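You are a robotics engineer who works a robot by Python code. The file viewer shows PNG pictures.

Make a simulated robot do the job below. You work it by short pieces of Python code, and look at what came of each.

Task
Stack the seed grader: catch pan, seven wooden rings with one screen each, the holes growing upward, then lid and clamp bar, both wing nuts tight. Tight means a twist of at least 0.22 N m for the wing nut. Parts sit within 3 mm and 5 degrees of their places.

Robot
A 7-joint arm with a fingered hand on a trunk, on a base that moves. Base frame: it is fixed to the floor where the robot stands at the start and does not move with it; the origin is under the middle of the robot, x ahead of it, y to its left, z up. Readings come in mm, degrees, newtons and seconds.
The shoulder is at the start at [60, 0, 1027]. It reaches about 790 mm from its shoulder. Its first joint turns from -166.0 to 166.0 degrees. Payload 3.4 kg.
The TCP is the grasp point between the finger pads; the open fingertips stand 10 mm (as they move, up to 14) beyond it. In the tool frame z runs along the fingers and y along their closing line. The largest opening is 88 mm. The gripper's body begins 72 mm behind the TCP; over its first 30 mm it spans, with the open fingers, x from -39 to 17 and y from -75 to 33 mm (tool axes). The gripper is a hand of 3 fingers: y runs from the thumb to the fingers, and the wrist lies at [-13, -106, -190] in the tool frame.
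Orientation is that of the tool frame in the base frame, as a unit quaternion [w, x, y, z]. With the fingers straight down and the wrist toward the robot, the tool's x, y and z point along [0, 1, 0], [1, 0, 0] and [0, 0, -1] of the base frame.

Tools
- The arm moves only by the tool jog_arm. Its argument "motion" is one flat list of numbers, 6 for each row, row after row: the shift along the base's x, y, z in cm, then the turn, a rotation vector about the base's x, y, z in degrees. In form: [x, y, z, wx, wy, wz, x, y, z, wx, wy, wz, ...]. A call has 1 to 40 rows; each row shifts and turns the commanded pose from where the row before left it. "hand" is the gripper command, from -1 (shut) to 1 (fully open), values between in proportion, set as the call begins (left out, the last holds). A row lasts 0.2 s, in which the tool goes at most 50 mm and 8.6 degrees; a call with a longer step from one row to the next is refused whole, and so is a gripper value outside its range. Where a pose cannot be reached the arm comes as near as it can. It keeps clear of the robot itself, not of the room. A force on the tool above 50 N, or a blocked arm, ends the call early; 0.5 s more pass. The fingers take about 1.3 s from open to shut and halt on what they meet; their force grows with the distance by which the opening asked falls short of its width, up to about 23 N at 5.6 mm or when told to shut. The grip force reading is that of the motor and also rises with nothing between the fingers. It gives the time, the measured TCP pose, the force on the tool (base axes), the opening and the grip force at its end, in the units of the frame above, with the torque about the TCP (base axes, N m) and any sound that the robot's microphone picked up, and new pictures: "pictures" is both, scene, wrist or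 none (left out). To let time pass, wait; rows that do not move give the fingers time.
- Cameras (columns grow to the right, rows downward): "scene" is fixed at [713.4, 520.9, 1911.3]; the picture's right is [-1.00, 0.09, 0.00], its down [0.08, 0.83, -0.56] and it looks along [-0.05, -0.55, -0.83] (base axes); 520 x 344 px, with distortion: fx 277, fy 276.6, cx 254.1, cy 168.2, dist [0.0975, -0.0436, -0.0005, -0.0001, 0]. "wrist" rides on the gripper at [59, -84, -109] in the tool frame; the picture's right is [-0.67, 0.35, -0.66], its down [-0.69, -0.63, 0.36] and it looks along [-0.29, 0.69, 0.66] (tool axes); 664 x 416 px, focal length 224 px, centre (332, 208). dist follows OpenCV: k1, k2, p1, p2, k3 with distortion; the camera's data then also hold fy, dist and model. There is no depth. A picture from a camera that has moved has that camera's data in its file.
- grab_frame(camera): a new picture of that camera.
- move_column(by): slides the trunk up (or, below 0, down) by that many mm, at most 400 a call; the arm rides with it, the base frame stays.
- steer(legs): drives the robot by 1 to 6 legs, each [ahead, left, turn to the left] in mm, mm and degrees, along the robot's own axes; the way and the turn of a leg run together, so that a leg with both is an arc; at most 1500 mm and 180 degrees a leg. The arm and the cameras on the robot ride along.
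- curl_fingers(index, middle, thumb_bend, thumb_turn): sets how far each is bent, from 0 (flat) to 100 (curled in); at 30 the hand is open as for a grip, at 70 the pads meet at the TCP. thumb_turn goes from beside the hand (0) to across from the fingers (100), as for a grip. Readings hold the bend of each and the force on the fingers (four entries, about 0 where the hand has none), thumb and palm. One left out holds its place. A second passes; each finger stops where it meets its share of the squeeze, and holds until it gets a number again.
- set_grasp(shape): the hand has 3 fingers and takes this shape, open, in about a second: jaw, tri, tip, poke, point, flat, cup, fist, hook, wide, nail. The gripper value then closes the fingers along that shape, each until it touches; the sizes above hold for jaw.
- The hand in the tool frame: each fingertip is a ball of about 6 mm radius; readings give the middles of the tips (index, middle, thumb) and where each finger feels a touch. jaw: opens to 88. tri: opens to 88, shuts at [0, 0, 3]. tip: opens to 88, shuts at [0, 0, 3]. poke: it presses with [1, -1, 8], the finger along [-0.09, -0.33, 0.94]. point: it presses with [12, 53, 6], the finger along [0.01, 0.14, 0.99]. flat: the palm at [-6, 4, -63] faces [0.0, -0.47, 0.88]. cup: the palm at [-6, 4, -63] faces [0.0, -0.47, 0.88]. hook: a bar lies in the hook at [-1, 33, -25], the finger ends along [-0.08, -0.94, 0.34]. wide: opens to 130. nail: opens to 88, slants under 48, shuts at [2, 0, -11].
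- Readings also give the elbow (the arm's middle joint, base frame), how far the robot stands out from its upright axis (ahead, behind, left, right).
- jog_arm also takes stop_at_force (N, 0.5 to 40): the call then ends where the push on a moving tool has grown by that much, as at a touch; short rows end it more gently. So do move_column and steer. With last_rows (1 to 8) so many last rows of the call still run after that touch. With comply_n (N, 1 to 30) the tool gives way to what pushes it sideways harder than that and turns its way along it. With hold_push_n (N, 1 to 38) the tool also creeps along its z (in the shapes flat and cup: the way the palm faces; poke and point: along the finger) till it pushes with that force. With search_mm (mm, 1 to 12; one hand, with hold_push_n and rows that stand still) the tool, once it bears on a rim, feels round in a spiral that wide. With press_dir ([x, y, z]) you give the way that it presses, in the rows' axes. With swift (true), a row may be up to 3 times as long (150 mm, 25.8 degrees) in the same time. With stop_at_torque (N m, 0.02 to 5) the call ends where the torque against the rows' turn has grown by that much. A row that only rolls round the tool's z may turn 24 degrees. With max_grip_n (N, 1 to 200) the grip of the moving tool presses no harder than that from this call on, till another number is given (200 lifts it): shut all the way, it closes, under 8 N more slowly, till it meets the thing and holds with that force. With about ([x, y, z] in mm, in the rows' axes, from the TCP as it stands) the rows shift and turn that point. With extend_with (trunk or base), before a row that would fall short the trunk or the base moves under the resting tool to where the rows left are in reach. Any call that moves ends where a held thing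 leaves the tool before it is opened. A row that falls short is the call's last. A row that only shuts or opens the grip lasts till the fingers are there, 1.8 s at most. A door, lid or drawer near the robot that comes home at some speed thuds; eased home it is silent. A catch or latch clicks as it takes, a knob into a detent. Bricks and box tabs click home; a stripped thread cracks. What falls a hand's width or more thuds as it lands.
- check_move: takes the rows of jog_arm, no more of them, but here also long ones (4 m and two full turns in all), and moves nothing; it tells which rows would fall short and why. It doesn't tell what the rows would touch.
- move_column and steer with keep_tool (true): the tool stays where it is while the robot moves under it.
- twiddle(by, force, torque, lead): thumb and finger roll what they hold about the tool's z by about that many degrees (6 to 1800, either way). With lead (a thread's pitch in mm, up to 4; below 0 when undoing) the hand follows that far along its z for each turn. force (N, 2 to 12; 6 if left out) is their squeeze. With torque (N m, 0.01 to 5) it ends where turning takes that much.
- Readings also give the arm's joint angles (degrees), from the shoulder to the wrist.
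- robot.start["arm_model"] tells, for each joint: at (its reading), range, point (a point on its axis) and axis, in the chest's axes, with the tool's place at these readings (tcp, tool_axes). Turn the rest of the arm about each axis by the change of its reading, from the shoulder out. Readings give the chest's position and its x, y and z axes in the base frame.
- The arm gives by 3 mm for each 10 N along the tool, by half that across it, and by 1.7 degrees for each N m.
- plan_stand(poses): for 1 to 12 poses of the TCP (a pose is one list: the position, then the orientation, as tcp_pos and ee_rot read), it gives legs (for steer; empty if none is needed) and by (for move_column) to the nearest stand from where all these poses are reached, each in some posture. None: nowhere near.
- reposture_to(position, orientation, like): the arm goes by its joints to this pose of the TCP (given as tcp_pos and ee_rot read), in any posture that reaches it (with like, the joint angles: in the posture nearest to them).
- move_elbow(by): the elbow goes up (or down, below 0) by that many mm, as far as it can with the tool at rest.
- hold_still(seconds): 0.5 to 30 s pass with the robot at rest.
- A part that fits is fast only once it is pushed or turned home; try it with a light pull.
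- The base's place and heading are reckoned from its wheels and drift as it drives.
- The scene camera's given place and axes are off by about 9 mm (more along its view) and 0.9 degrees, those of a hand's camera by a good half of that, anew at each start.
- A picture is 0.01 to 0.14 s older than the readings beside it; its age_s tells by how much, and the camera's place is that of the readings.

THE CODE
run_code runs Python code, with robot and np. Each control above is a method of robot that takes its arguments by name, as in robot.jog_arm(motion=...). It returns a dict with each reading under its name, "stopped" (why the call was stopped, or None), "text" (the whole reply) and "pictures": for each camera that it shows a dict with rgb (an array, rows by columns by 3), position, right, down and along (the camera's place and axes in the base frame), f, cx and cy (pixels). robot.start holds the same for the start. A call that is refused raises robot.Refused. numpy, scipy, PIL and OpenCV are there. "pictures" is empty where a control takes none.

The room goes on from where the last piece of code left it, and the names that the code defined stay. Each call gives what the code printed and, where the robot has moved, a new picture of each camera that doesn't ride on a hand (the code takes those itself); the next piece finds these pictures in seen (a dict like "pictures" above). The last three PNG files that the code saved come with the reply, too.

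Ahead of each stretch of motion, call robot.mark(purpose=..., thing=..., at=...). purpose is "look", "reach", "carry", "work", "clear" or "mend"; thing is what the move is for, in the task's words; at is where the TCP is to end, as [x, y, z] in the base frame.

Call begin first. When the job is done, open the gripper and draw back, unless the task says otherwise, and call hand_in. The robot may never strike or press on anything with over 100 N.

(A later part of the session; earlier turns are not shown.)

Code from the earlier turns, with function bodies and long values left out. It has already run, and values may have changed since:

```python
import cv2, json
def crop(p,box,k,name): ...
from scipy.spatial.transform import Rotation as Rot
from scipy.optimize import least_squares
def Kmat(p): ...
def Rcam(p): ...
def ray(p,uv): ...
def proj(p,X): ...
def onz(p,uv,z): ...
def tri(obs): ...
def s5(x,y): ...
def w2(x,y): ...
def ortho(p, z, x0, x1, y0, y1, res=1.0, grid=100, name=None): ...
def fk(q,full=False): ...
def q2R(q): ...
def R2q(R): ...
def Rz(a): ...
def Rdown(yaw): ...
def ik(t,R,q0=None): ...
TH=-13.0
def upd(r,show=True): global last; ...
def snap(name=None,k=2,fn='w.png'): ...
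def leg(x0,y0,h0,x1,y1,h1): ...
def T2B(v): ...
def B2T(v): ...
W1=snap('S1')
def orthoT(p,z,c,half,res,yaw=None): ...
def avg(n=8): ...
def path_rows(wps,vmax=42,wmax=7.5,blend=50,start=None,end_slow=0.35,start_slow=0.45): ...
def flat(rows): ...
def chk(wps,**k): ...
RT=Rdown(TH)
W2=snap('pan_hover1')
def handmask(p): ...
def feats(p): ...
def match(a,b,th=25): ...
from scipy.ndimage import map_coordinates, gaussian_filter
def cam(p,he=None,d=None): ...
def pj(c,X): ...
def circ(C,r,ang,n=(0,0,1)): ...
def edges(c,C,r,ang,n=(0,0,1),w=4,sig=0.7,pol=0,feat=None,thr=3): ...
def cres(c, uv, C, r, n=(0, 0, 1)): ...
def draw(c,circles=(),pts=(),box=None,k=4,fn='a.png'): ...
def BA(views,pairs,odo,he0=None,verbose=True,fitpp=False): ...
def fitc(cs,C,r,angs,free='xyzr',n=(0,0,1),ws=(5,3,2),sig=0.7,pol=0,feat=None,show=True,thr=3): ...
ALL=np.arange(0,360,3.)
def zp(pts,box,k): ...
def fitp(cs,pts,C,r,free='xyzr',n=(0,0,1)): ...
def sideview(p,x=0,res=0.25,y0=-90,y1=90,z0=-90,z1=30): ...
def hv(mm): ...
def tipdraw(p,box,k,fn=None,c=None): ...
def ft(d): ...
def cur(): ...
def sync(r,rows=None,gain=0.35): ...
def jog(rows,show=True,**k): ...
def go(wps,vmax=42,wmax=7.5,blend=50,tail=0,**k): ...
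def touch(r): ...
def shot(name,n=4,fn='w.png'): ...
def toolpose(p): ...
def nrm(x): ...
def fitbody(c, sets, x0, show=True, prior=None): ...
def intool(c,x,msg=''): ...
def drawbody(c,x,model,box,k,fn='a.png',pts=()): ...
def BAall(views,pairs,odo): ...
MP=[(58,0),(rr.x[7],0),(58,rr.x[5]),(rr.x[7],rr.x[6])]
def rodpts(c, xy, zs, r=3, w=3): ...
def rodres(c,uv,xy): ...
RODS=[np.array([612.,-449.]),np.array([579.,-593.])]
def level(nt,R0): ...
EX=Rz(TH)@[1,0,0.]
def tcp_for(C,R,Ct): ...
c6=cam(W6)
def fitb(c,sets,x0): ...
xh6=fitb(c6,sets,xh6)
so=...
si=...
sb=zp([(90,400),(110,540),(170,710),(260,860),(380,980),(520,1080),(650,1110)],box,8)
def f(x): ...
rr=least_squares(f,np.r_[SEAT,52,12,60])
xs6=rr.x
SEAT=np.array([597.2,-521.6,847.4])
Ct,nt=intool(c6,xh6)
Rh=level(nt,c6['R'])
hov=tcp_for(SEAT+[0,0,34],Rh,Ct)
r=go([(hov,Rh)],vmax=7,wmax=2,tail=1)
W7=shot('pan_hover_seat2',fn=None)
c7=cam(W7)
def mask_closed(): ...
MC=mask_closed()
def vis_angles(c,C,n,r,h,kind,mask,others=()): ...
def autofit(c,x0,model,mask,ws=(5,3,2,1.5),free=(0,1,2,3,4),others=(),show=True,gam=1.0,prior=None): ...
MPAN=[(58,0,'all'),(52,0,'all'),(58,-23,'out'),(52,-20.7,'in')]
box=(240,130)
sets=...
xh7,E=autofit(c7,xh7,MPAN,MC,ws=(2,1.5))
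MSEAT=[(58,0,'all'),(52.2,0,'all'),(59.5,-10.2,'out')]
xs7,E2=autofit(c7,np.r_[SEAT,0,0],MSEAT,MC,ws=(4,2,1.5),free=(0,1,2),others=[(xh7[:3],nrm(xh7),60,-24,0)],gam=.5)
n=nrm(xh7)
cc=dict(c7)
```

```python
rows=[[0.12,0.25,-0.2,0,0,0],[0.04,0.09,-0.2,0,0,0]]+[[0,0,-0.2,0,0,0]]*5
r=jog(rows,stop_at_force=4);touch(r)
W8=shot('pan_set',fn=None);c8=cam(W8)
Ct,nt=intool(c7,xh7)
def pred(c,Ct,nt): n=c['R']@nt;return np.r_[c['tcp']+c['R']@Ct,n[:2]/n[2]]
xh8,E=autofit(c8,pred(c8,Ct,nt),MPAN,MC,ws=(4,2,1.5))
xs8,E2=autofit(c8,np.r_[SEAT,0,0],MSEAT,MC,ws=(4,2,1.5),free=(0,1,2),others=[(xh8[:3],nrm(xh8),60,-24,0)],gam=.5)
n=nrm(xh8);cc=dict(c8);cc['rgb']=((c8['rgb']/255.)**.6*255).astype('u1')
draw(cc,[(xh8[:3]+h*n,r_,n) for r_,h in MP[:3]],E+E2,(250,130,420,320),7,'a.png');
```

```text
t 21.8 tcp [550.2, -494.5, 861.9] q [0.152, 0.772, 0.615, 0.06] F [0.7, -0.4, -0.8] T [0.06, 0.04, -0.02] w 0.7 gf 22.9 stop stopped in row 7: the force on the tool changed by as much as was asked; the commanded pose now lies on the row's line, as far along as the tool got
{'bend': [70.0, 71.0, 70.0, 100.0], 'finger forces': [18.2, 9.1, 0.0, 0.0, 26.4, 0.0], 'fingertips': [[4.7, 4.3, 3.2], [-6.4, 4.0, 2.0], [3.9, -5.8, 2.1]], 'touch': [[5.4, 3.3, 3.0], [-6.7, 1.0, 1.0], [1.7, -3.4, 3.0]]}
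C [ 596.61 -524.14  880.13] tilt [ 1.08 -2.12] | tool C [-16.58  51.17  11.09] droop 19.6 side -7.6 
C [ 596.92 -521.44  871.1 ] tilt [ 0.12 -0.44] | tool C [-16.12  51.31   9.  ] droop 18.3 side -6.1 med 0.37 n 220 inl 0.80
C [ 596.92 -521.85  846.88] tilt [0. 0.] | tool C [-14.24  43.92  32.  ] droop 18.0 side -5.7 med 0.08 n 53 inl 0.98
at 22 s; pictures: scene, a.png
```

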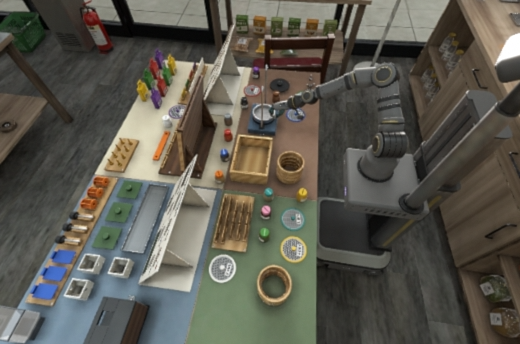

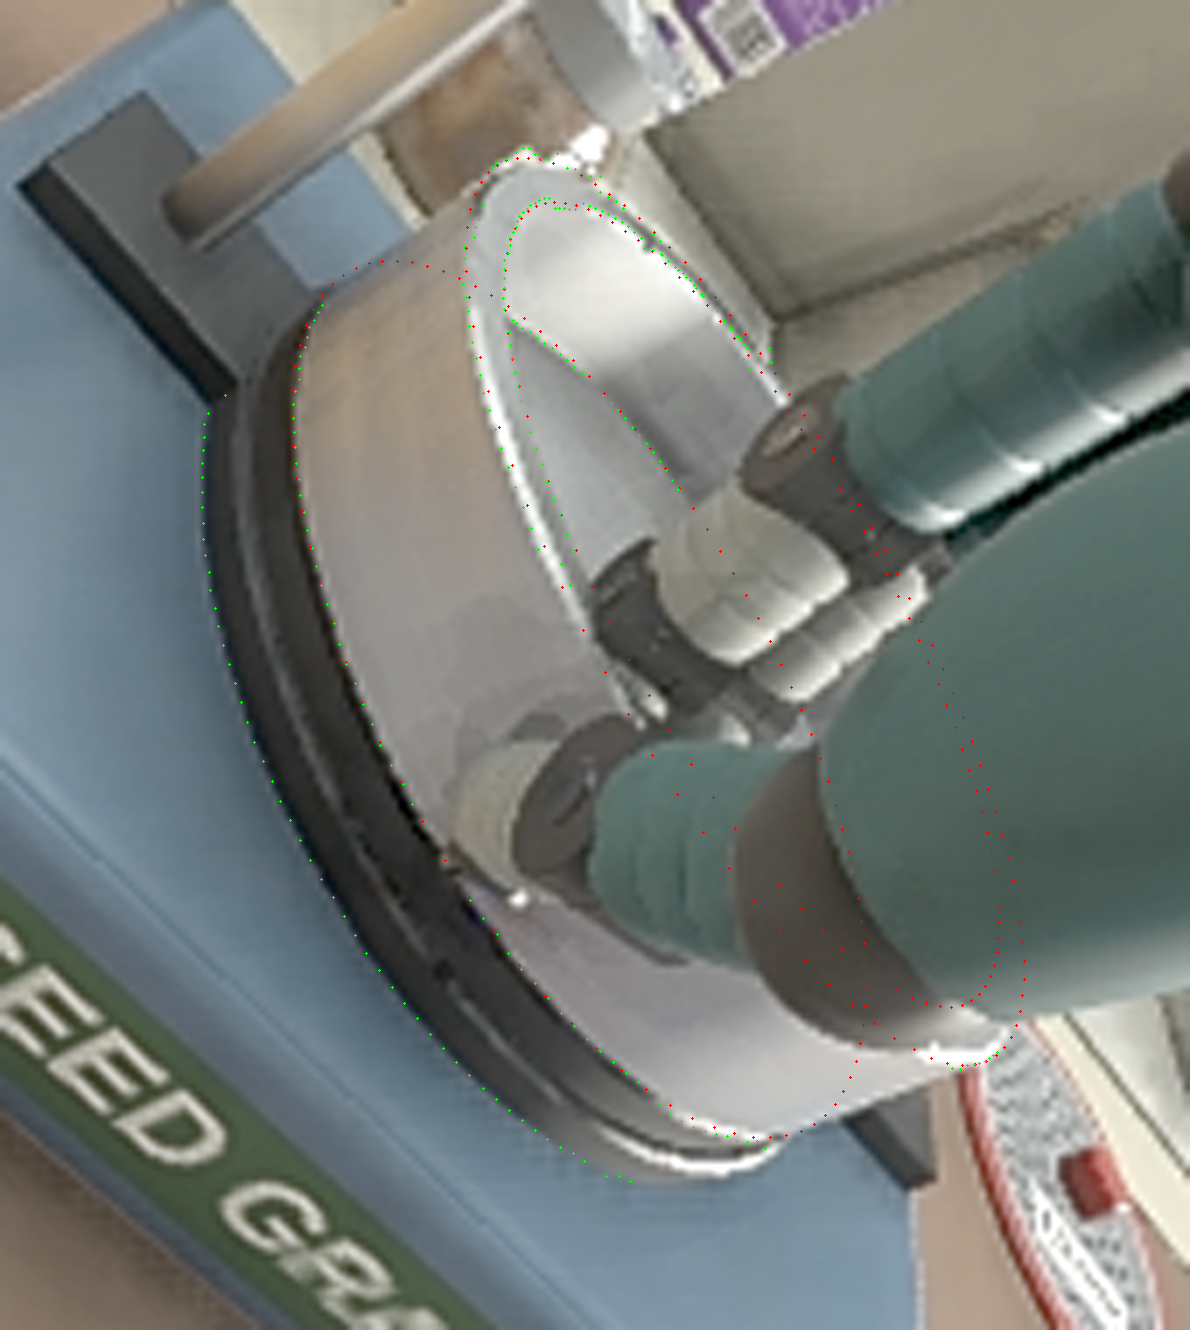

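```python
STACK=np.array([597.2,-521.5,871.0])
cs=[cam(p) for p in (W1,W2)]
xa,E=fitc(cs,[516,-176,903.5],58,[ALL,ALL],'xyz',ws=(3,2,1.5));PA=xa[:3].copy()
def T3(x,y,z): return T2B([x,y,z])
def mark(purpose,thing,at): robot.mark(purpose=purpose,thing=thing,at=[round(float(v),1) for v in at])
Z6=np.zeros(6)
RA=Rdown(TH+38)
gA=PA+RA@[0,-55,0]
p0,R0=cur()
wps=[(p0-8*EX+[0,0,36],R0),(T3(575,-285,955),Rdown(TH+10)),(gA+[0,0,45],RA)]
t=chk(wps+[(gA+[0,0,-8],RA)])
if 'every row' in t:
    mark('clear','catch pan',p0+[0,0,36])
    r=jog([Z6,Z6],hand=hv(28));touch(r)
    mark('reach','wooden ring 1',gA+[0,0,-8])
    r=go(wps,blend=30)
    W9=shot('ringA_hover')
```

```text
C [ 516.53 -175.69  901.76] r 58.00 tilt [0. 0.] med 0.34 n [100, 116] inl 0.81
12 rows: every row is in reach
fingertips at the last pose, as now bent (base frame): [[470.0, -191.0, 891.0], [474.0, -202.0, 892.0], [460.0, -197.0, 892.0]]
t 23.3 tcp [552.3, -492.3, 861.0] q [0.154, 0.771, 0.615, 0.061] F [0.9, -0.2, 0.2] T [-0.01, 0.01, 0.04] w 28.1 gf 0.2 stop None
{'bend': [57.0, 58.0, 57.0, 100.0], 'finger forces': [0.1, 0.0, 0.1, 0.1, 0.1, 0.1], 'fingertips': [[5.2, 20.1, 2.5], [-9.3, 19.6, 2.8], [-0.1, -20.8, 2.1]]}
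t 26.7 tcp [468.9, -198.9, 948.1] q [0.001, 0.537, 0.844, 0.002] F [0.1, 1.0, -0.6] T [-0.03, 0.01, -0.03] w 28.1 gf 0.0 stop None
  err [2.22 0.03 1.34] [ 0.13 -0.22  0.07] joints [-52.5, -24.6, -60.4, 136.3, 11.3, 30.8, -57.0] chest z 1026.6
at 27 s; pictures: scene, w.png
```

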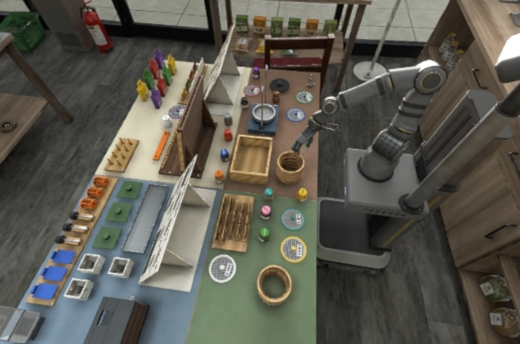

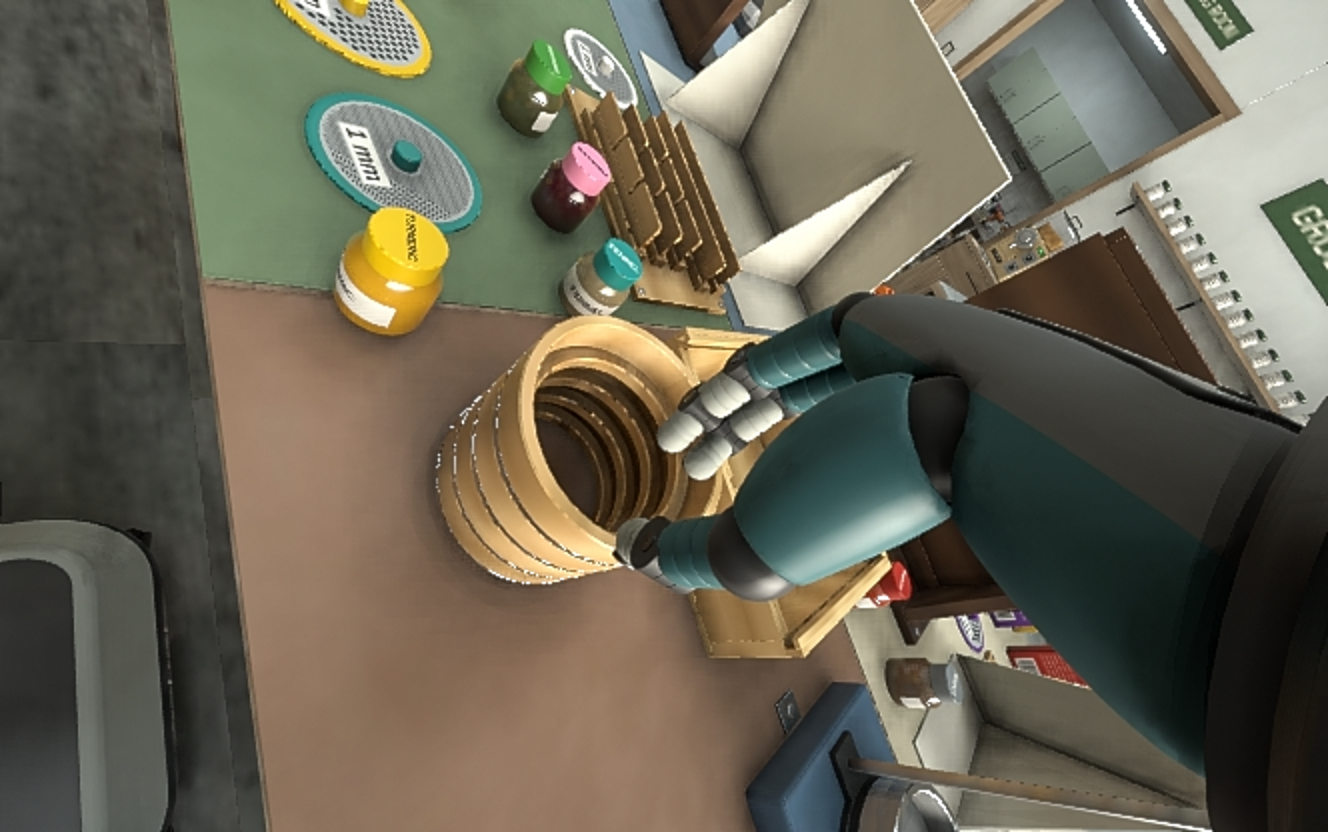

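```python
def mask_open():
    m=np.full((416,664),255,'u1')
    poly=np.array([[664,205],[560,172],[500,150],[430,142],[412,150],[365,172],[350,186],[334,202],[325,216],[332,228],[340,238],[352,243],[366,234],[364,252],[345,256],[318,255],[304,264],[303,282],[335,300],[375,303],[400,296],[470,262],[500,290],[600,390],[600,416],[664,416]])
    cv2.fillPoly(m,[poly],0);return m
MO=mask_open()
MRING=[(58,0,'all'),(52,0,'all'),(52,-21.5,'in'),(45,-21.5,'in')]
c9=cam(W9)
xr,E=autofit(c9,np.r_[PA,0,0],MRING[:2],MO,free=(0,1,2))
drawbody(c9,xr,[m[:2] for m in MRING],(210,140,390,300),7,'a.png',E);
crop(W9,(210,140,390,300),7,'b.png')
```

```text
C [ 514.19 -175.93  901.49] tilt [0. 0.] | tool C [ 1.18 51.7  46.24] droop 0.2 side 0.0 med 0.29 n 221 inl 0.73
at 27 s; pictures: a.png, b.png
```

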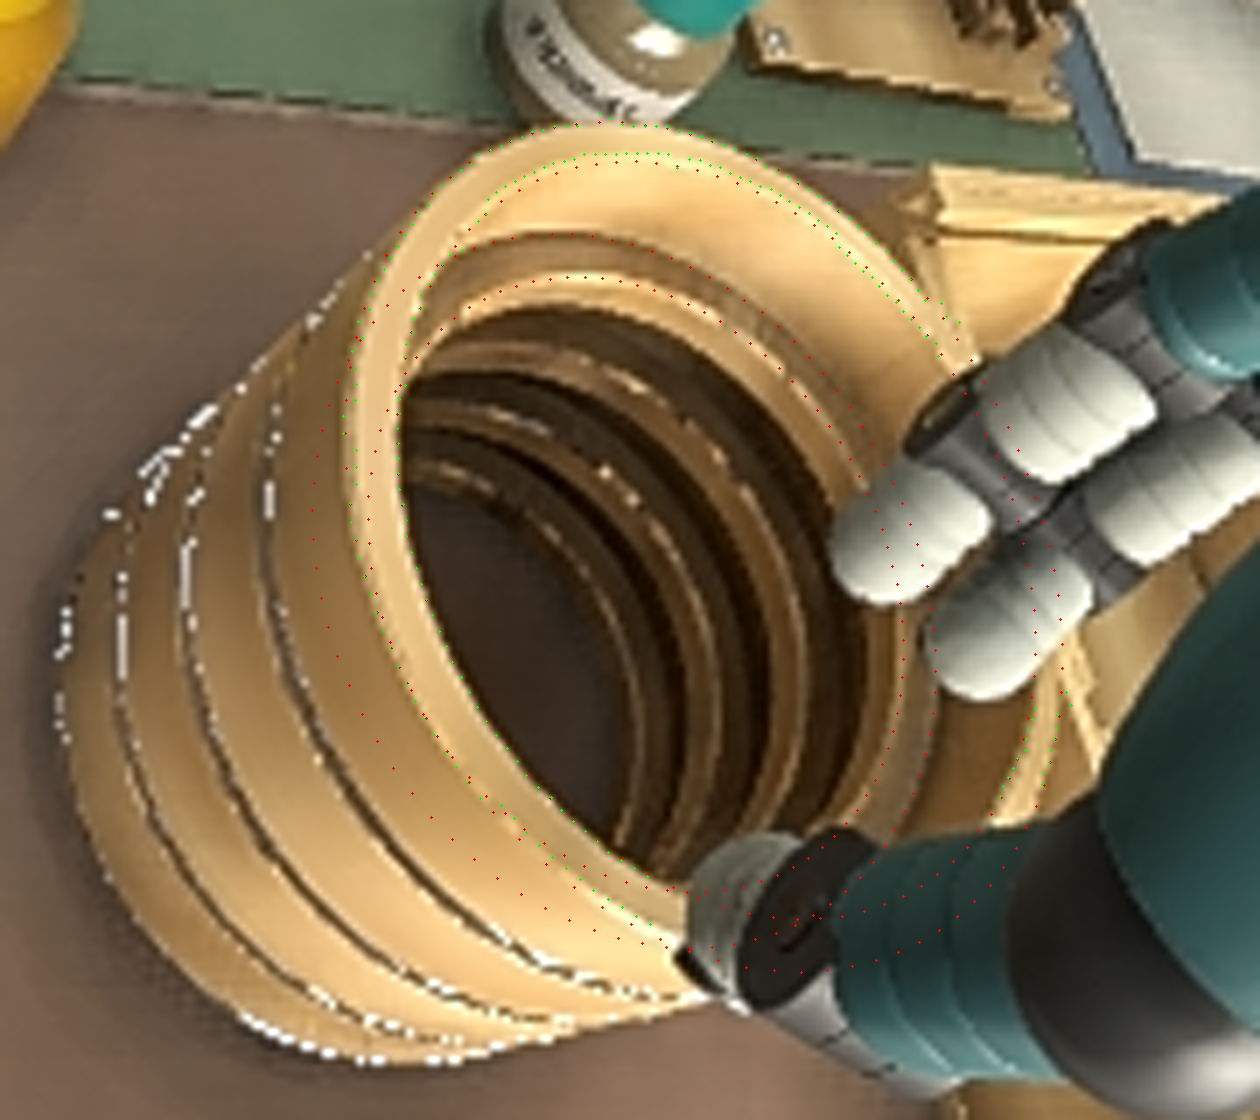

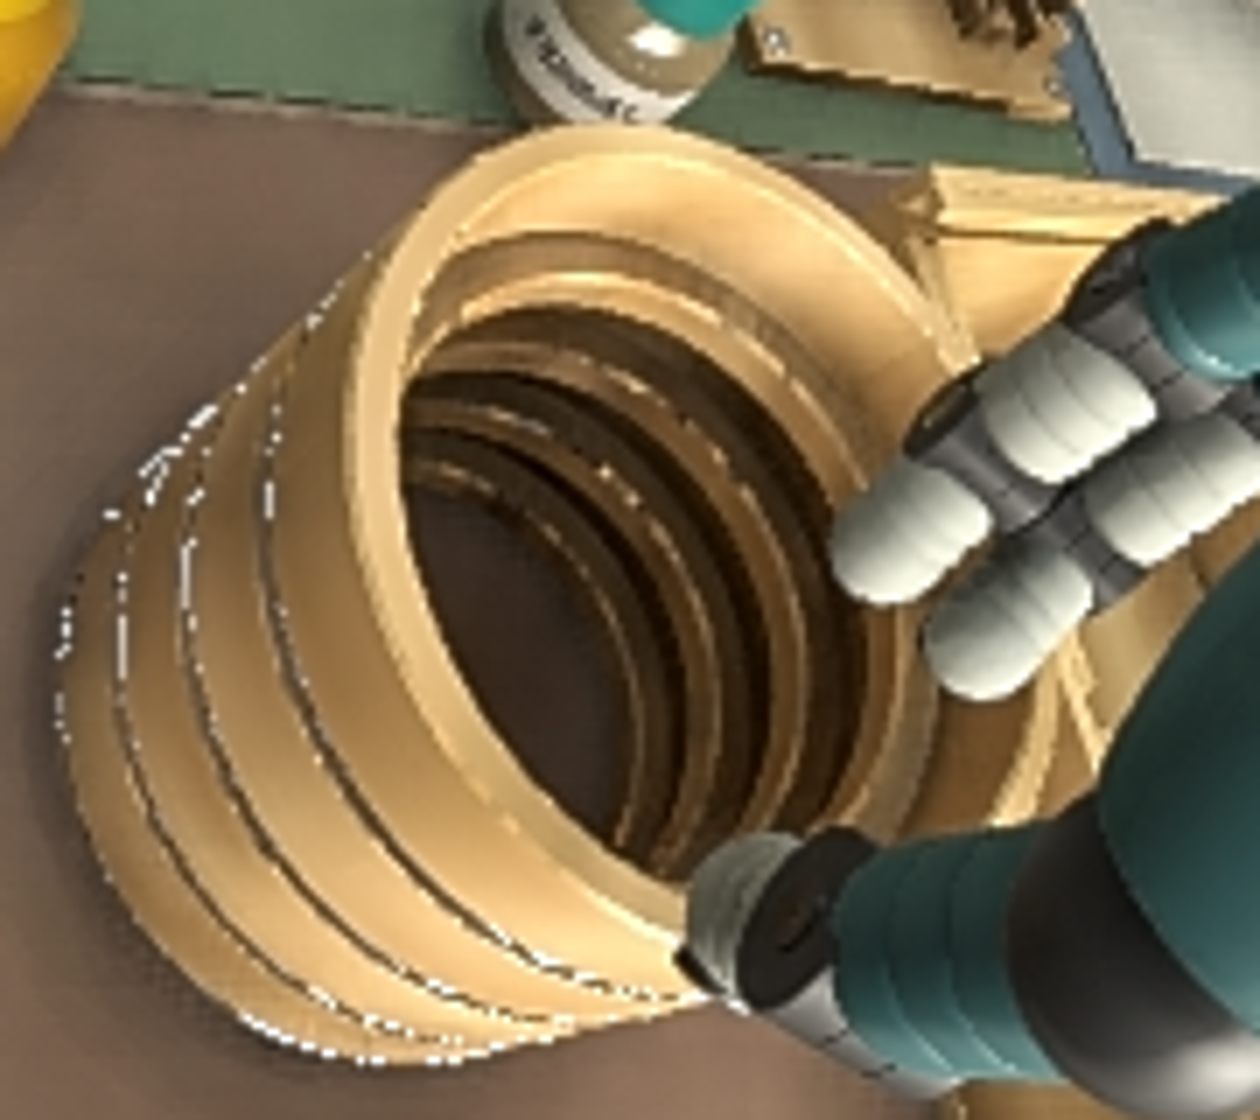

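```python
PA=xr[:3].copy()
gA=PA+RA@[2,-55,0]+[0,0,-9]
mark('reach','wooden ring 1',gA)
r=go([(gA,RA)],vmax=22)
r=jog([Z6,Z6],hand=-1,max_grip_n=12);touch(r)
```

```text
t 28.1 tcp [464.6, -197.8, 892.5] q [0.001, 0.537, 0.844, 0.002] F [-0.2, -0.2, 0.7] T [0.01, 0.04, -0.01] w 28.1 gf 0.0 stop None
  err [ 1.1  -0.44  0.01] [ 0.13 -0.22  0.07] joints [-69.3, -24.1, -80.0, 141.2, 15.5, 19.9, -66.6] chest z 1026.6
t 29.9 tcp [464.9, -197.6, 892.5] q [-0.003, 0.536, 0.844, -0.001] F [-0.3, 0.1, 0.2] T [0.0, -0.01, -0.03] w 0.6 gf 8.6 stop None
{'bend': [69.0, 70.0, 69.0, 100.0], 'finger forces': [5.6, 1.3, 0.1, 0.0, 6.7, 0.0], 'fingertips': [[4.6, 5.2, 3.8], [-9.1, 5.6, 3.0], [-0.2, -7.6, 2.2]], 'touch': [[5.0, 2.2, 4.1], [-10.8, 1.6, 3.4], [0.5, -5.0, 1.3]]}
at 30 s; pictures: scene
```

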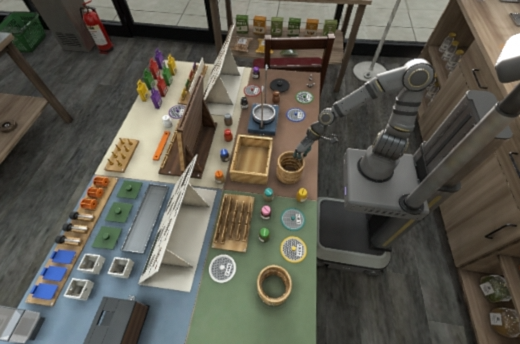

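```python
Ct=np.array([-2,55,-9.]);nt=np.array([0,0,-1.])
p0,R0=cur()
front=tcp_for(STACK-80*EX+[0,0,65],RT,Ct)
mark('carry','wooden ring 1',tcp_for(STACK+[0,0,23],RT,Ct))
r=go([(p0+[0,0,52],R0),(front,RT)],vmax=32,wmax=6,blend=22);touch(r)
Wc=shot('ring1_front');c=cam(Wc)
def hangfit(c,model=MRING,C0=(-2,55,-9),mask=None,others=(),droops=range(0,24,4),yaws=range(-15,16,5)):
    # coarse search over droop and swing about the pinch, then edge fit
    mask=MC if mask is None else mask;best=[]
    for dr in droops:
        for yw in yaws:
            Q=Rot.from_euler('xz',[dr,yw],degrees=True).as_matrix();pv=np.array([0,0,3.])
            x0=pred(c,Q@(np.array(C0)-pv)+pv,Q@[0,0,-1.]);best.append((score(c,x0,model,mask,others),dr,yw,x0))
    best.sort(key=lambda b:-b[0]);out=[]
    for b in best[:4]:
        x,E=autofit(c,b[3],model,mask,ws=(4,2.5,1.5),others=others,show=False);out.append((score(c,x,model,mask,others,0.6),x,E))
    out.sort(key=lambda b:-b[0]);x,E=out[0][1:];print('scores',[round(o[0],1) for o in out]);return x,E
def score(c,x,model,mask,others=(),sig=1.3):
    key='G%.1f'%sig
    if key not in c:
        im=c['rgb'].astype(float);c[key]=(gaussian_filter(im,(sig,sig,0),order=(0,1,0)),gaussian_filter(im,(sig,sig,0),order=(1,0,0)))
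    gx,gy=c[key];n=nrm(x);S_=[]
    for r,h,kind in model:
        a=vis_angles(c,x[:3],n,r,h,kind,mask,others)
        if not len(a): continue
        u=pj(c,circ(x[:3]+h*n,r,a,n));t=pj(c,circ(x[:3]+h*n,r,a+.5,n))-u;L=np.linalg.norm(t,axis=1);t/=L[:,None]
        g=np.stack([map_coordinates(gx[...,k],u.T[::-1],order=1)*t[:,1]-map_coordinates(gy[...,k],u.T[::-1],order=1)*t[:,0] for k in range(3)],1)
        S_.append(np.c_[np.sqrt(np.linalg.norm(g,axis=1)),L])
    S_=np.concatenate(S_);return 10*(S_[:,0]*S_[:,1]).sum()/S_[:,1].sum()
MRING=[(57.8,0,'all'),(52.4,0,'far'),(51.8,0,'near'),(52,-21.5,'in'),(45,-21.5,'in'),(58,-23,'out')]
xh,E=hangfit(c);Ct,nt=intool(c,xh)
drawbody(c,xh,[m[:2] for m in MRING],(250,105,410,295),7,'a.png',E);
```

```text
t 33.8 tcp [464.3, -489.0, 929.1] q [0.001, 0.784, 0.621, 0.001] F [-0.6, 0.0, -0.7] T [-0.03, 0.05, 0.0] w 0.7 gf 12.1 stop None
  err [-1.81  0.18  2.1 ] [-0.02 -0.16 -0.24] joints [-89.7, -30.7, -125.2, 103.1, 1.6, 30.3, -46.9] chest z 1026.6
{'bend': [70.0, 70.0, 69.0, 100.0], 'finger forces': [8.4, 2.8, 0.0, 0.1, 11.5, 0.0], 'fingertips': [[3.8, 4.1, 4.1], [-9.1, 5.6, 3.0], [0.0, -7.3, 1.7]], 'touch': [[5.1, 2.1, 2.7], [-9.8, 1.8, 1.7], [0.2, -3.7, 2.4]]}
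scores [np.float64(60.9), np.float64(60.6), np.float64(53.5), np.float64(45.0)]
C [ 512.4  -498.08  931.2 ] tilt [13.82 -3.24] | tool C [ 2.23 47.94 -3.65] droop 14.2 side 0.0
at 34 s; pictures: scene, w.png, a.png
```

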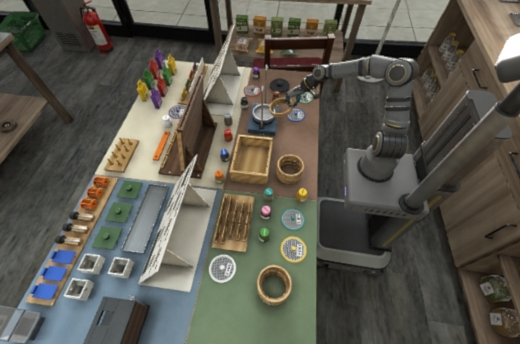

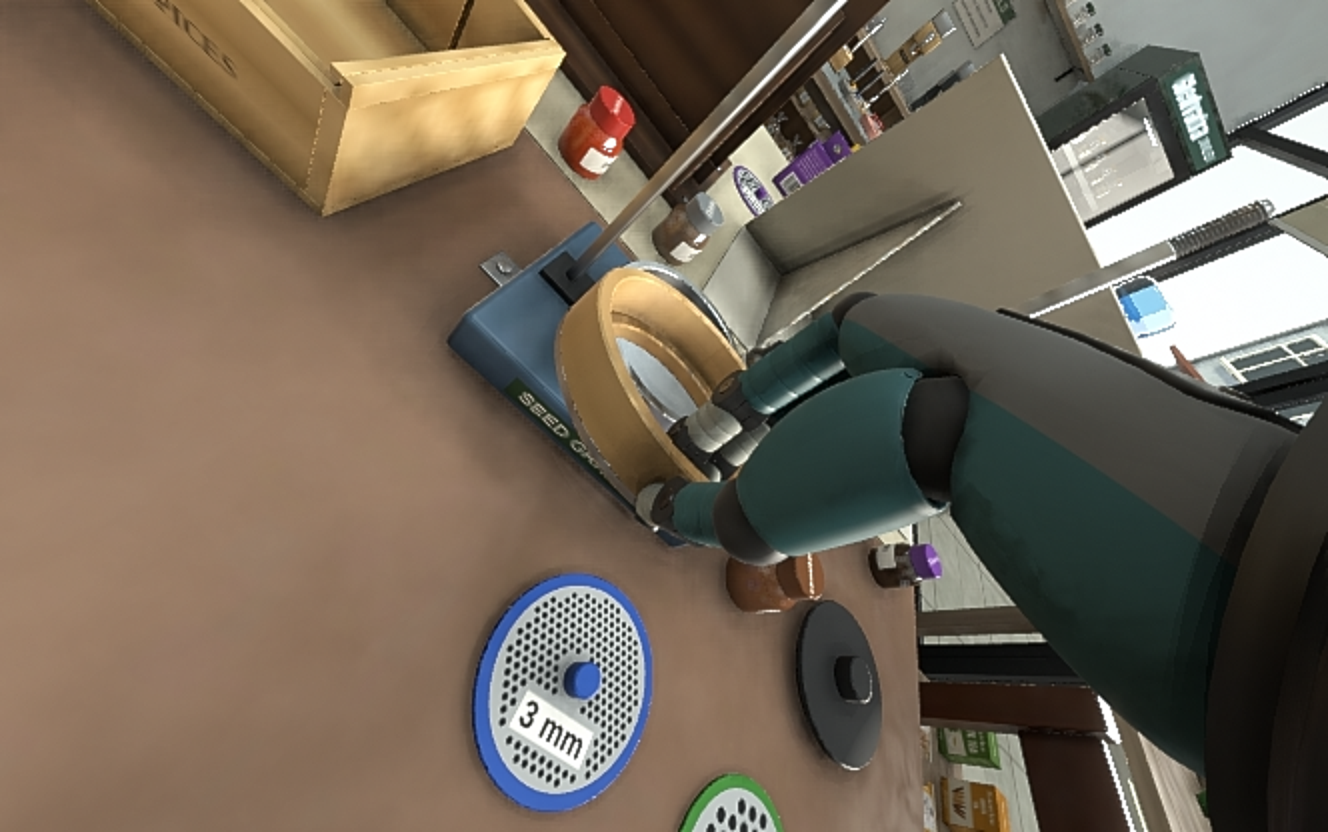

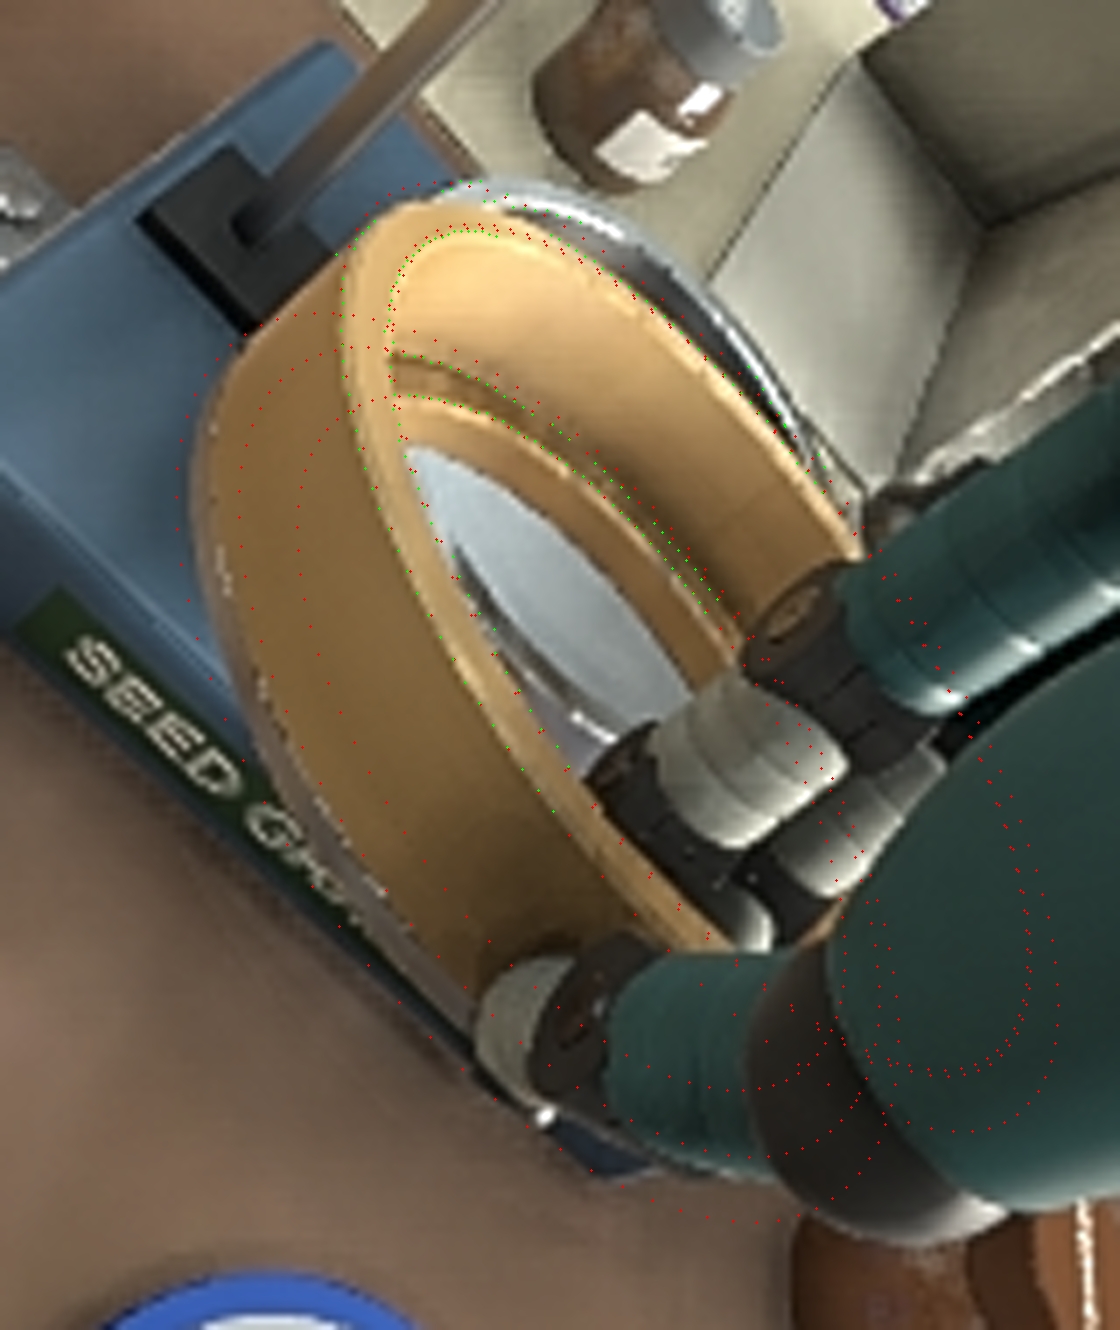

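```python
box=(250,105)
sets=[(zp([(345,270),(343,360),(365,480),(420,610),(490,730),(560,820),(640,910),(380,215),(430,198),(500,212),(580,255),(680,335),(770,430),(855,545)],box,7),57.8,0),
(zp([(392,290),(388,370),(410,470),(470,610),(580,775),(660,875),(730,945)],box,7),51.8,0),
(zp([(190,490),(205,600),(250,740),(310,860),(390,970),(465,1040)],box,7),58,-23),
(zp([(392,352),(450,362),(520,400),(600,470),(680,555),(740,635)],box,7),52,-21.5),
(zp([(398,395),(460,408),(530,450),(620,525),(700,615)],box,7),45,-21.5),
(zp([(410,448),(470,470),(540,520),(620,600),(690,690)],box,7),45,-28.5)]
def f(x):
    n=nrm(x);hs=[0,0,x[5],x[6],x[6],x[7]];rs=[57.8,51.8,58,52,x[8],x[8]]
    return np.concatenate([cres(c,e,x[:3]+h*n,r,n) for (e,_,_),h,r in zip(sets,hs,rs)])
rr=least_squares(f,np.r_[xh,-23,-21.5,-28,45],x_scale='jac');print(rr.x,rr.fun.std());Ct,nt=intool(c,rr.x)
PV=np.array([0,-1,3.])
def pinchinfo(c,x):
    n=nrm(x);d=c['tcp']+c['R']@PV-x[:3];h=d@n;return np.linalg.norm(d-h*n),h
print(pinchinfo(c,rr.x))
y=rr.x
drawbody(c,y[:5],[(57.8,0),(51.8,0),(58,y[5]),(52,y[6]),(y[8],y[6]),(y[8],y[7])],(250,105,410,295),7,'a.png');
im=c['rgb'].astype(float);ch=(im[...,0]-im[...,2])/(im.sum(2)+30)
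crop(np.repeat(np.clip(ch*600+60,0,255).astype('u1')[...,None],3,2),(250,105,410,295),5,'b.png')
```

```text
[ 519.2  -500.41  924.32    0.25   -0.06  -22.99  -20.79  -29.44   44.38] 0.4547094611762686
C [ 519.2  -500.41  924.32] tilt [13.77 -3.27] | tool C [ 1.5  55.07  3.24] droop 14.2 side -0.0 
(np.float64(54.441260541628715), np.float64(-13.522274454351736))
at 34 s; pictures: a.png, b.png
```

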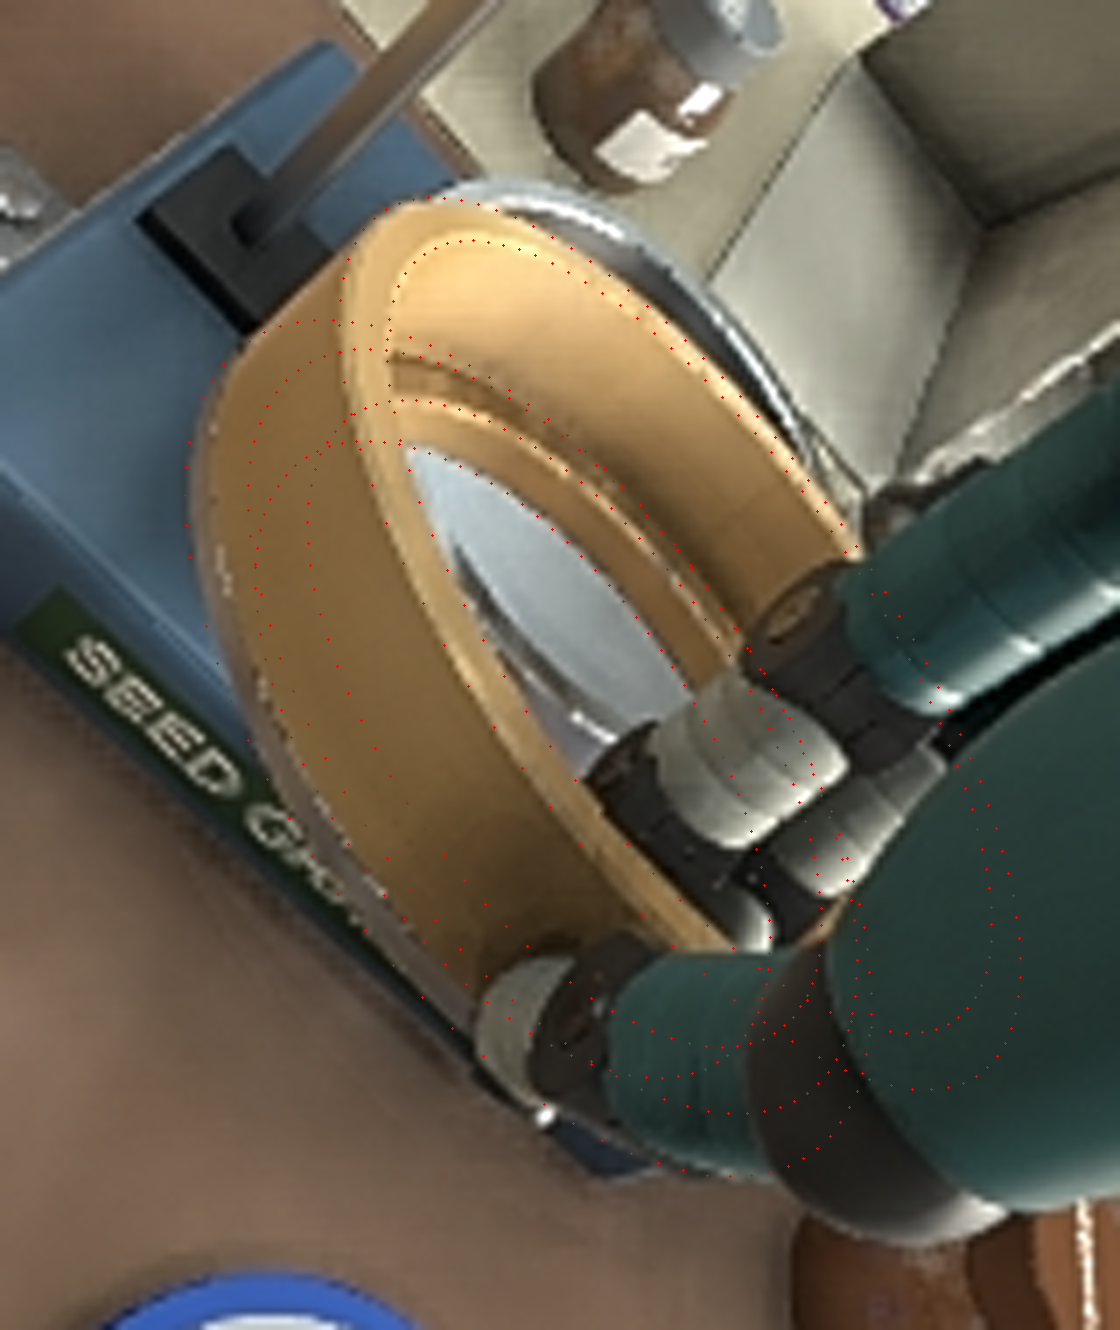

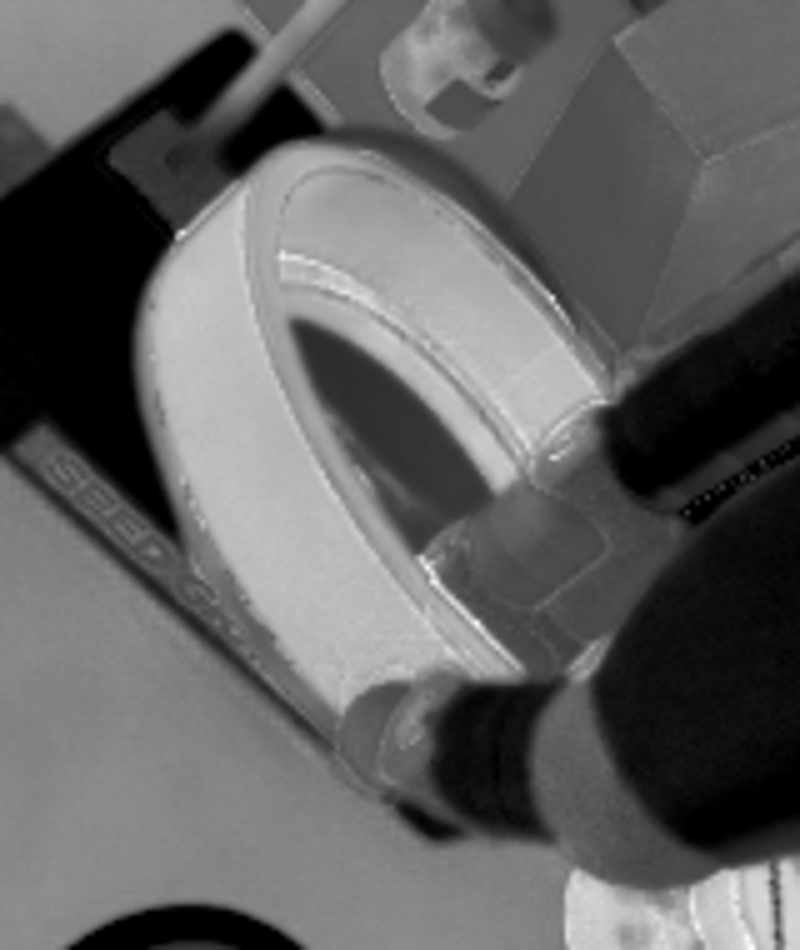

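```python
MRING=[(57.8,0,'all'),(52.6,0,'far'),(51.8,0,'near'),(52,-21.0,'in'),(44.6,-21.0,'in'),(44.4,-29.4,'in'),(58,-23,'out'),(58,-20.3,'out')]
def pinchprior(c,r0=54.6,h0=-13.3):
    def f(x):
        r_,h=pinchinfo(c,x);return np.array([(r_-r0)/0.6]*12+[(h-h0)/1.5]*12)*0.5
    return f
def hangfit(c,model=None,x0=None,mask=None,others=(),droops=range(4,24,3),yaws=range(-15,16,3)):
    model=MRING if model is None else model
    mask=MC if mask is None else mask;best=[]
    if x0 is None:
      for dr in droops:
        for yw in yaws:
          for sd_ in(-4,0,4):
            Q=Rot.from_euler('yxz',[sd_,dr,yw],degrees=True).as_matrix()
            xx=pred(c,Q@np.array([0,54.6,-13.3])+PV,Q@[0,0,-1.]);best.append((score(c,xx,model,mask,others),xx))
      best.sort(key=lambda b:-b[0])
    else: best=[(0,x0)]
    out=[]
    for b in best[:4]:
        x,E=autofit(c,b[1],model,mask,ws=(3,2,1.5,1.2),others=others,show=False,prior=pinchprior(c));out.append((score(c,x,model,mask,others,0.6),x,E))
    out.sort(key=lambda b:-b[0]);x,E=out[0][1:];print('scores',[round(float(o[0]),1) for o in out],'pinch',np.array(pinchinfo(c,x)));return x,E
xh,E=hangfit(c);intool(c,xh)
Ct,nt=intool(c,y[:5])
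Rh=level(nt,RT)
hov=tcp_for(STACK+[0,0,35.5],Rh,Ct);via=tcp_for(STACK-35*EX+[0,0,48],Rh,Ct)
mark('carry','wooden ring 1',hov-[0,0,12.5])
r=go([(via,Rh),(hov,Rh)],vmax=20,wmax=5,blend=20);touch(r)
Wh=shot('ring1_hover',fn=None);c=cam(Wh)
xh,E=hangfit(c,x0=pred(c,Ct,nt));intool(c,xh)
MLOW=[(57.8,0,'all'),(51.8,0,'near'),(58,-23,'out')]
xt,E2=autofit(c,np.r_[STACK,0,0],MLOW,MC,ws=(3,2,1.5),free=(0,1,2),others=[(xh[:3],nrm(xh),60,-26,0)])
n=nrm(xh);draw(c,[(xh[:3]+h*n,r_,n) for r_,h,_ in MRING[:3]+MRING[6:7]]+[(xt[:3]+[0,0,h],r_) for r_,h,_ in MLOW],E+E2,(230,115,410,310),7,'a.png');
print('spigot',xh[:3]-27*n,'target',xt[:3])
```

```text
scores [57.5, 57.5, 45.6, 44.7] pinch [ 54.73 -13.52]
C [ 519.44 -500.61  924.45] tilt [13.58 -3.22] | tool C [ 1.36 55.36  3.11] droop 14.0 side -0.0 
C [ 519.2  -500.41  924.32] tilt [13.77 -3.27] | tool C [ 1.5  55.07  3.24] droop 14.2 side -0.0 
t 35.5 tcp [544.2, -508.8, 895.6] q [0.097, 0.777, 0.617, 0.074] F [-0.7, 0.2, -1.3] T [0.02, 0.05, 0.02] w 0.7 gf 11.8 stop None
  err [ 0.14  1.98 -0.53] [-0.19  0.23 -0.12] joints [-96.1, -47.7, -124.2, 97.3, 0.8, 13.8, -53.1] chest z 1026.6
{'bend': [70.0, 70.0, 69.0, 100.0], 'finger forces': [8.5, 2.8, 0.0, 0.0, 11.5, 0.0], 'fingertips': [[3.8, 4.1, 4.1], [-9.1, 5.6, 3.0], [0.0, -7.3, 1.7]], 'touch': [[4.4, 1.3, 3.2], [-10.0, 1.6, 1.3], [-0.4, -4.5, 3.1]]}
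scores [56.9] pinch [ 54.68 -13.18]
C [ 597.31 -521.01  905.53] tilt [ 0.08 -0.96] | tool C [ 1.44 55.22  3.85] droop 14.5 side -1.1 
C [ 596.06 -520.33  874.54] tilt [0. 0.] | tool C [ 1.93 46.31 33.57] droop 14.2 side -0.2 med 0.26 n 117 inl 0.86
spigot [ 597.27 -520.56  878.53] target [ 596.06 -520.33  874.54]
at 36 s; pictures: scene, a.png
```

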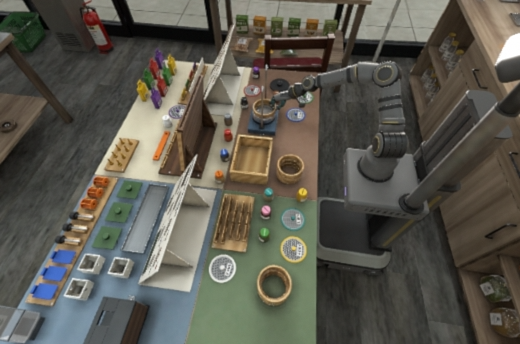

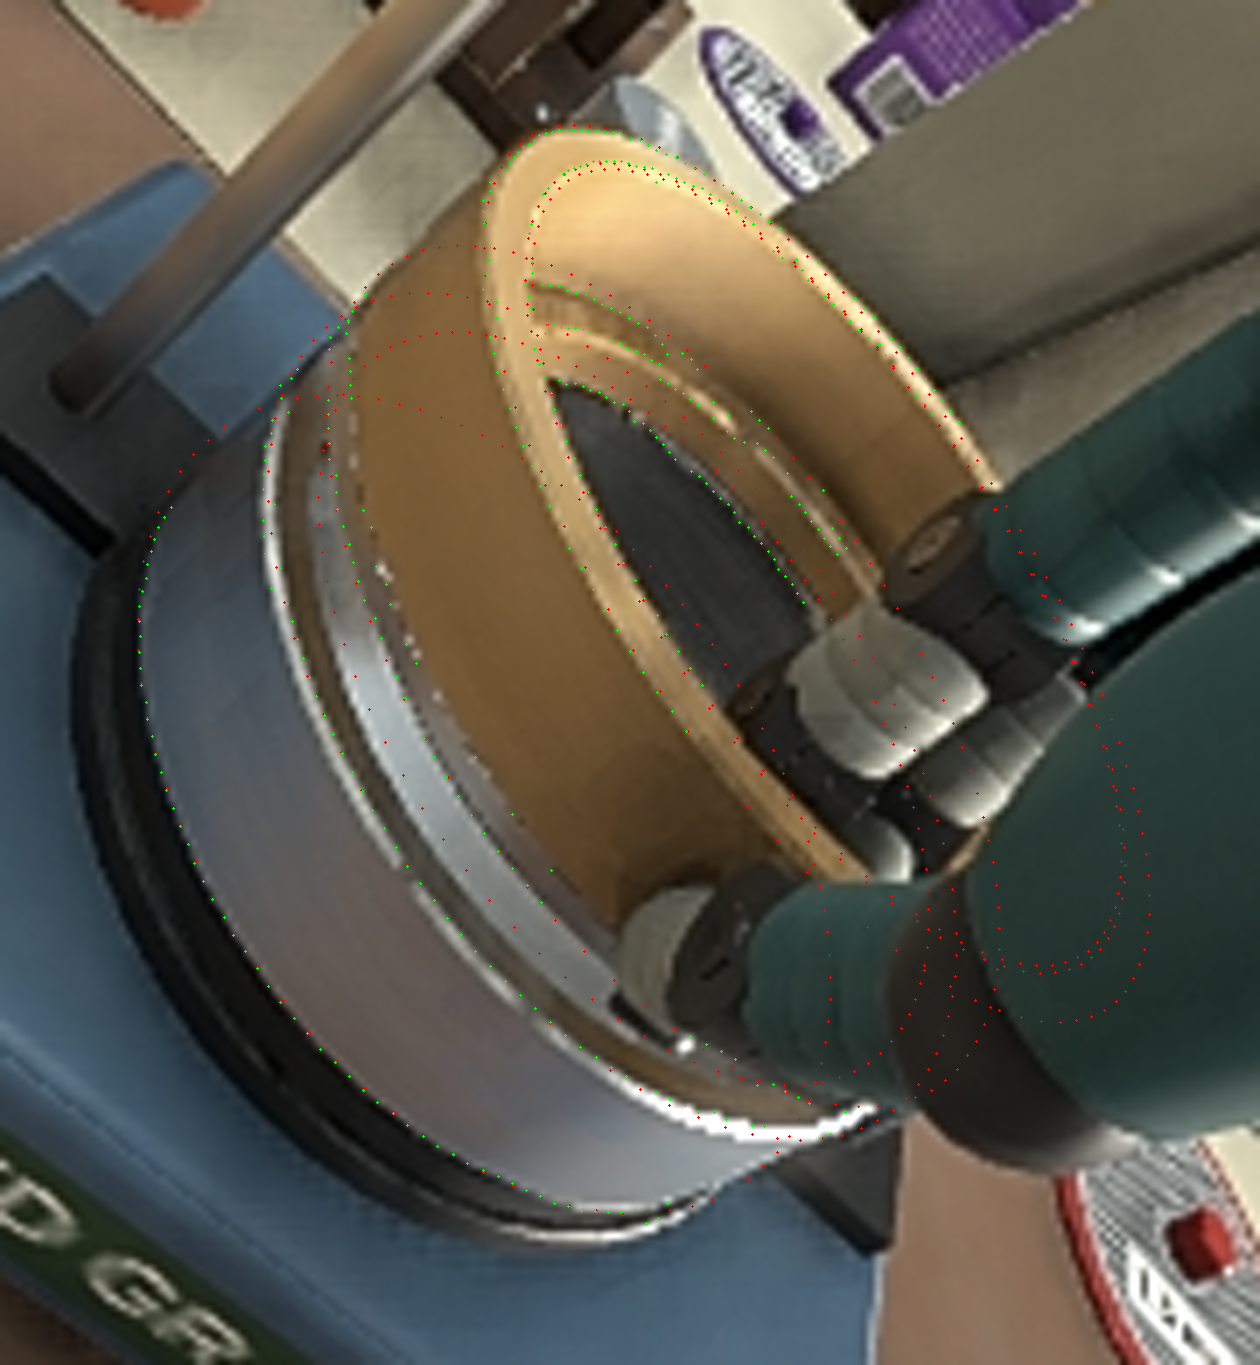

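```python
Ct,nt=intool(c,xh)
rows=[[-0.05,-0.04,-0.35,0,0,0],[0,0,-0.3,0,0,0]]+[[0,0,-0.2,0,0,0]]*4
r=jog(rows,stop_at_force=4);touch(r)
Ws=shot('ring1_set',fn=None);c=cam(Ws)
xh,E=hangfit(c,x0=pred(c,Ct,nt));intool(c,xh)
xt,E2=autofit(c,np.r_[STACK,0,0],[(58,-23,'out'),(59.5,-34.2,'out')],MC,ws=(3,2,1.5),free=(0,1,2),gam=.6)
n=nrm(xh);draw(c,[(xh[:3]+h*n,r_,n) for r_,h,_ in MRING[:1]+MRING[6:7]],E+E2,(230,115,410,310),7,'a.png');
```

```text
C [ 597.31 -521.01  905.53] tilt [ 0.08 -0.96] | tool C [ 1.44 55.22  3.85] droop 14.5 side -1.1 
t 37.3 tcp [543.1, -510.7, 885.9] q [0.098, 0.777, 0.617, 0.075] F [1.0, -1.0, 1.6] T [0.06, -0.01, -0.03] w 0.6 gf 12.9 stop stopped in row 6: the force on the tool changed by as much as was asked; the commanded pose now lies on the row's line, as far along as the tool got
{'bend': [70.0, 70.0, 69.0, 100.0], 'finger forces': [9.5, 2.8, 0.1, 0.1, 11.1, 0.0], 'fingertips': [[8.6, 2.7, 3.5], [-9.1, 5.6, 3.0], [1.5, -9.2, 3.5]], 'touch': [[8.5, 1.9, 3.3], [-10.0, 2.5, 1.6], [2.1, -4.5, 3.3]]}
scores [41.0] pinch [ 54.62 -12.89]
C [ 596.44 -520.95  895.01] tilt [ 0.14 -1.12] | tool C [ 2.19 55.06  4.25] droop 14.6 side -1.3 
C [ 596.95 -521.25  871.48] tilt [0. 0.] | tool C [ 2.09 49.83 27.2 ] droop 14.2 side -0.2 med 0.10 n 116 inl 0.95
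at 37 s; pictures: scene, a.png
```

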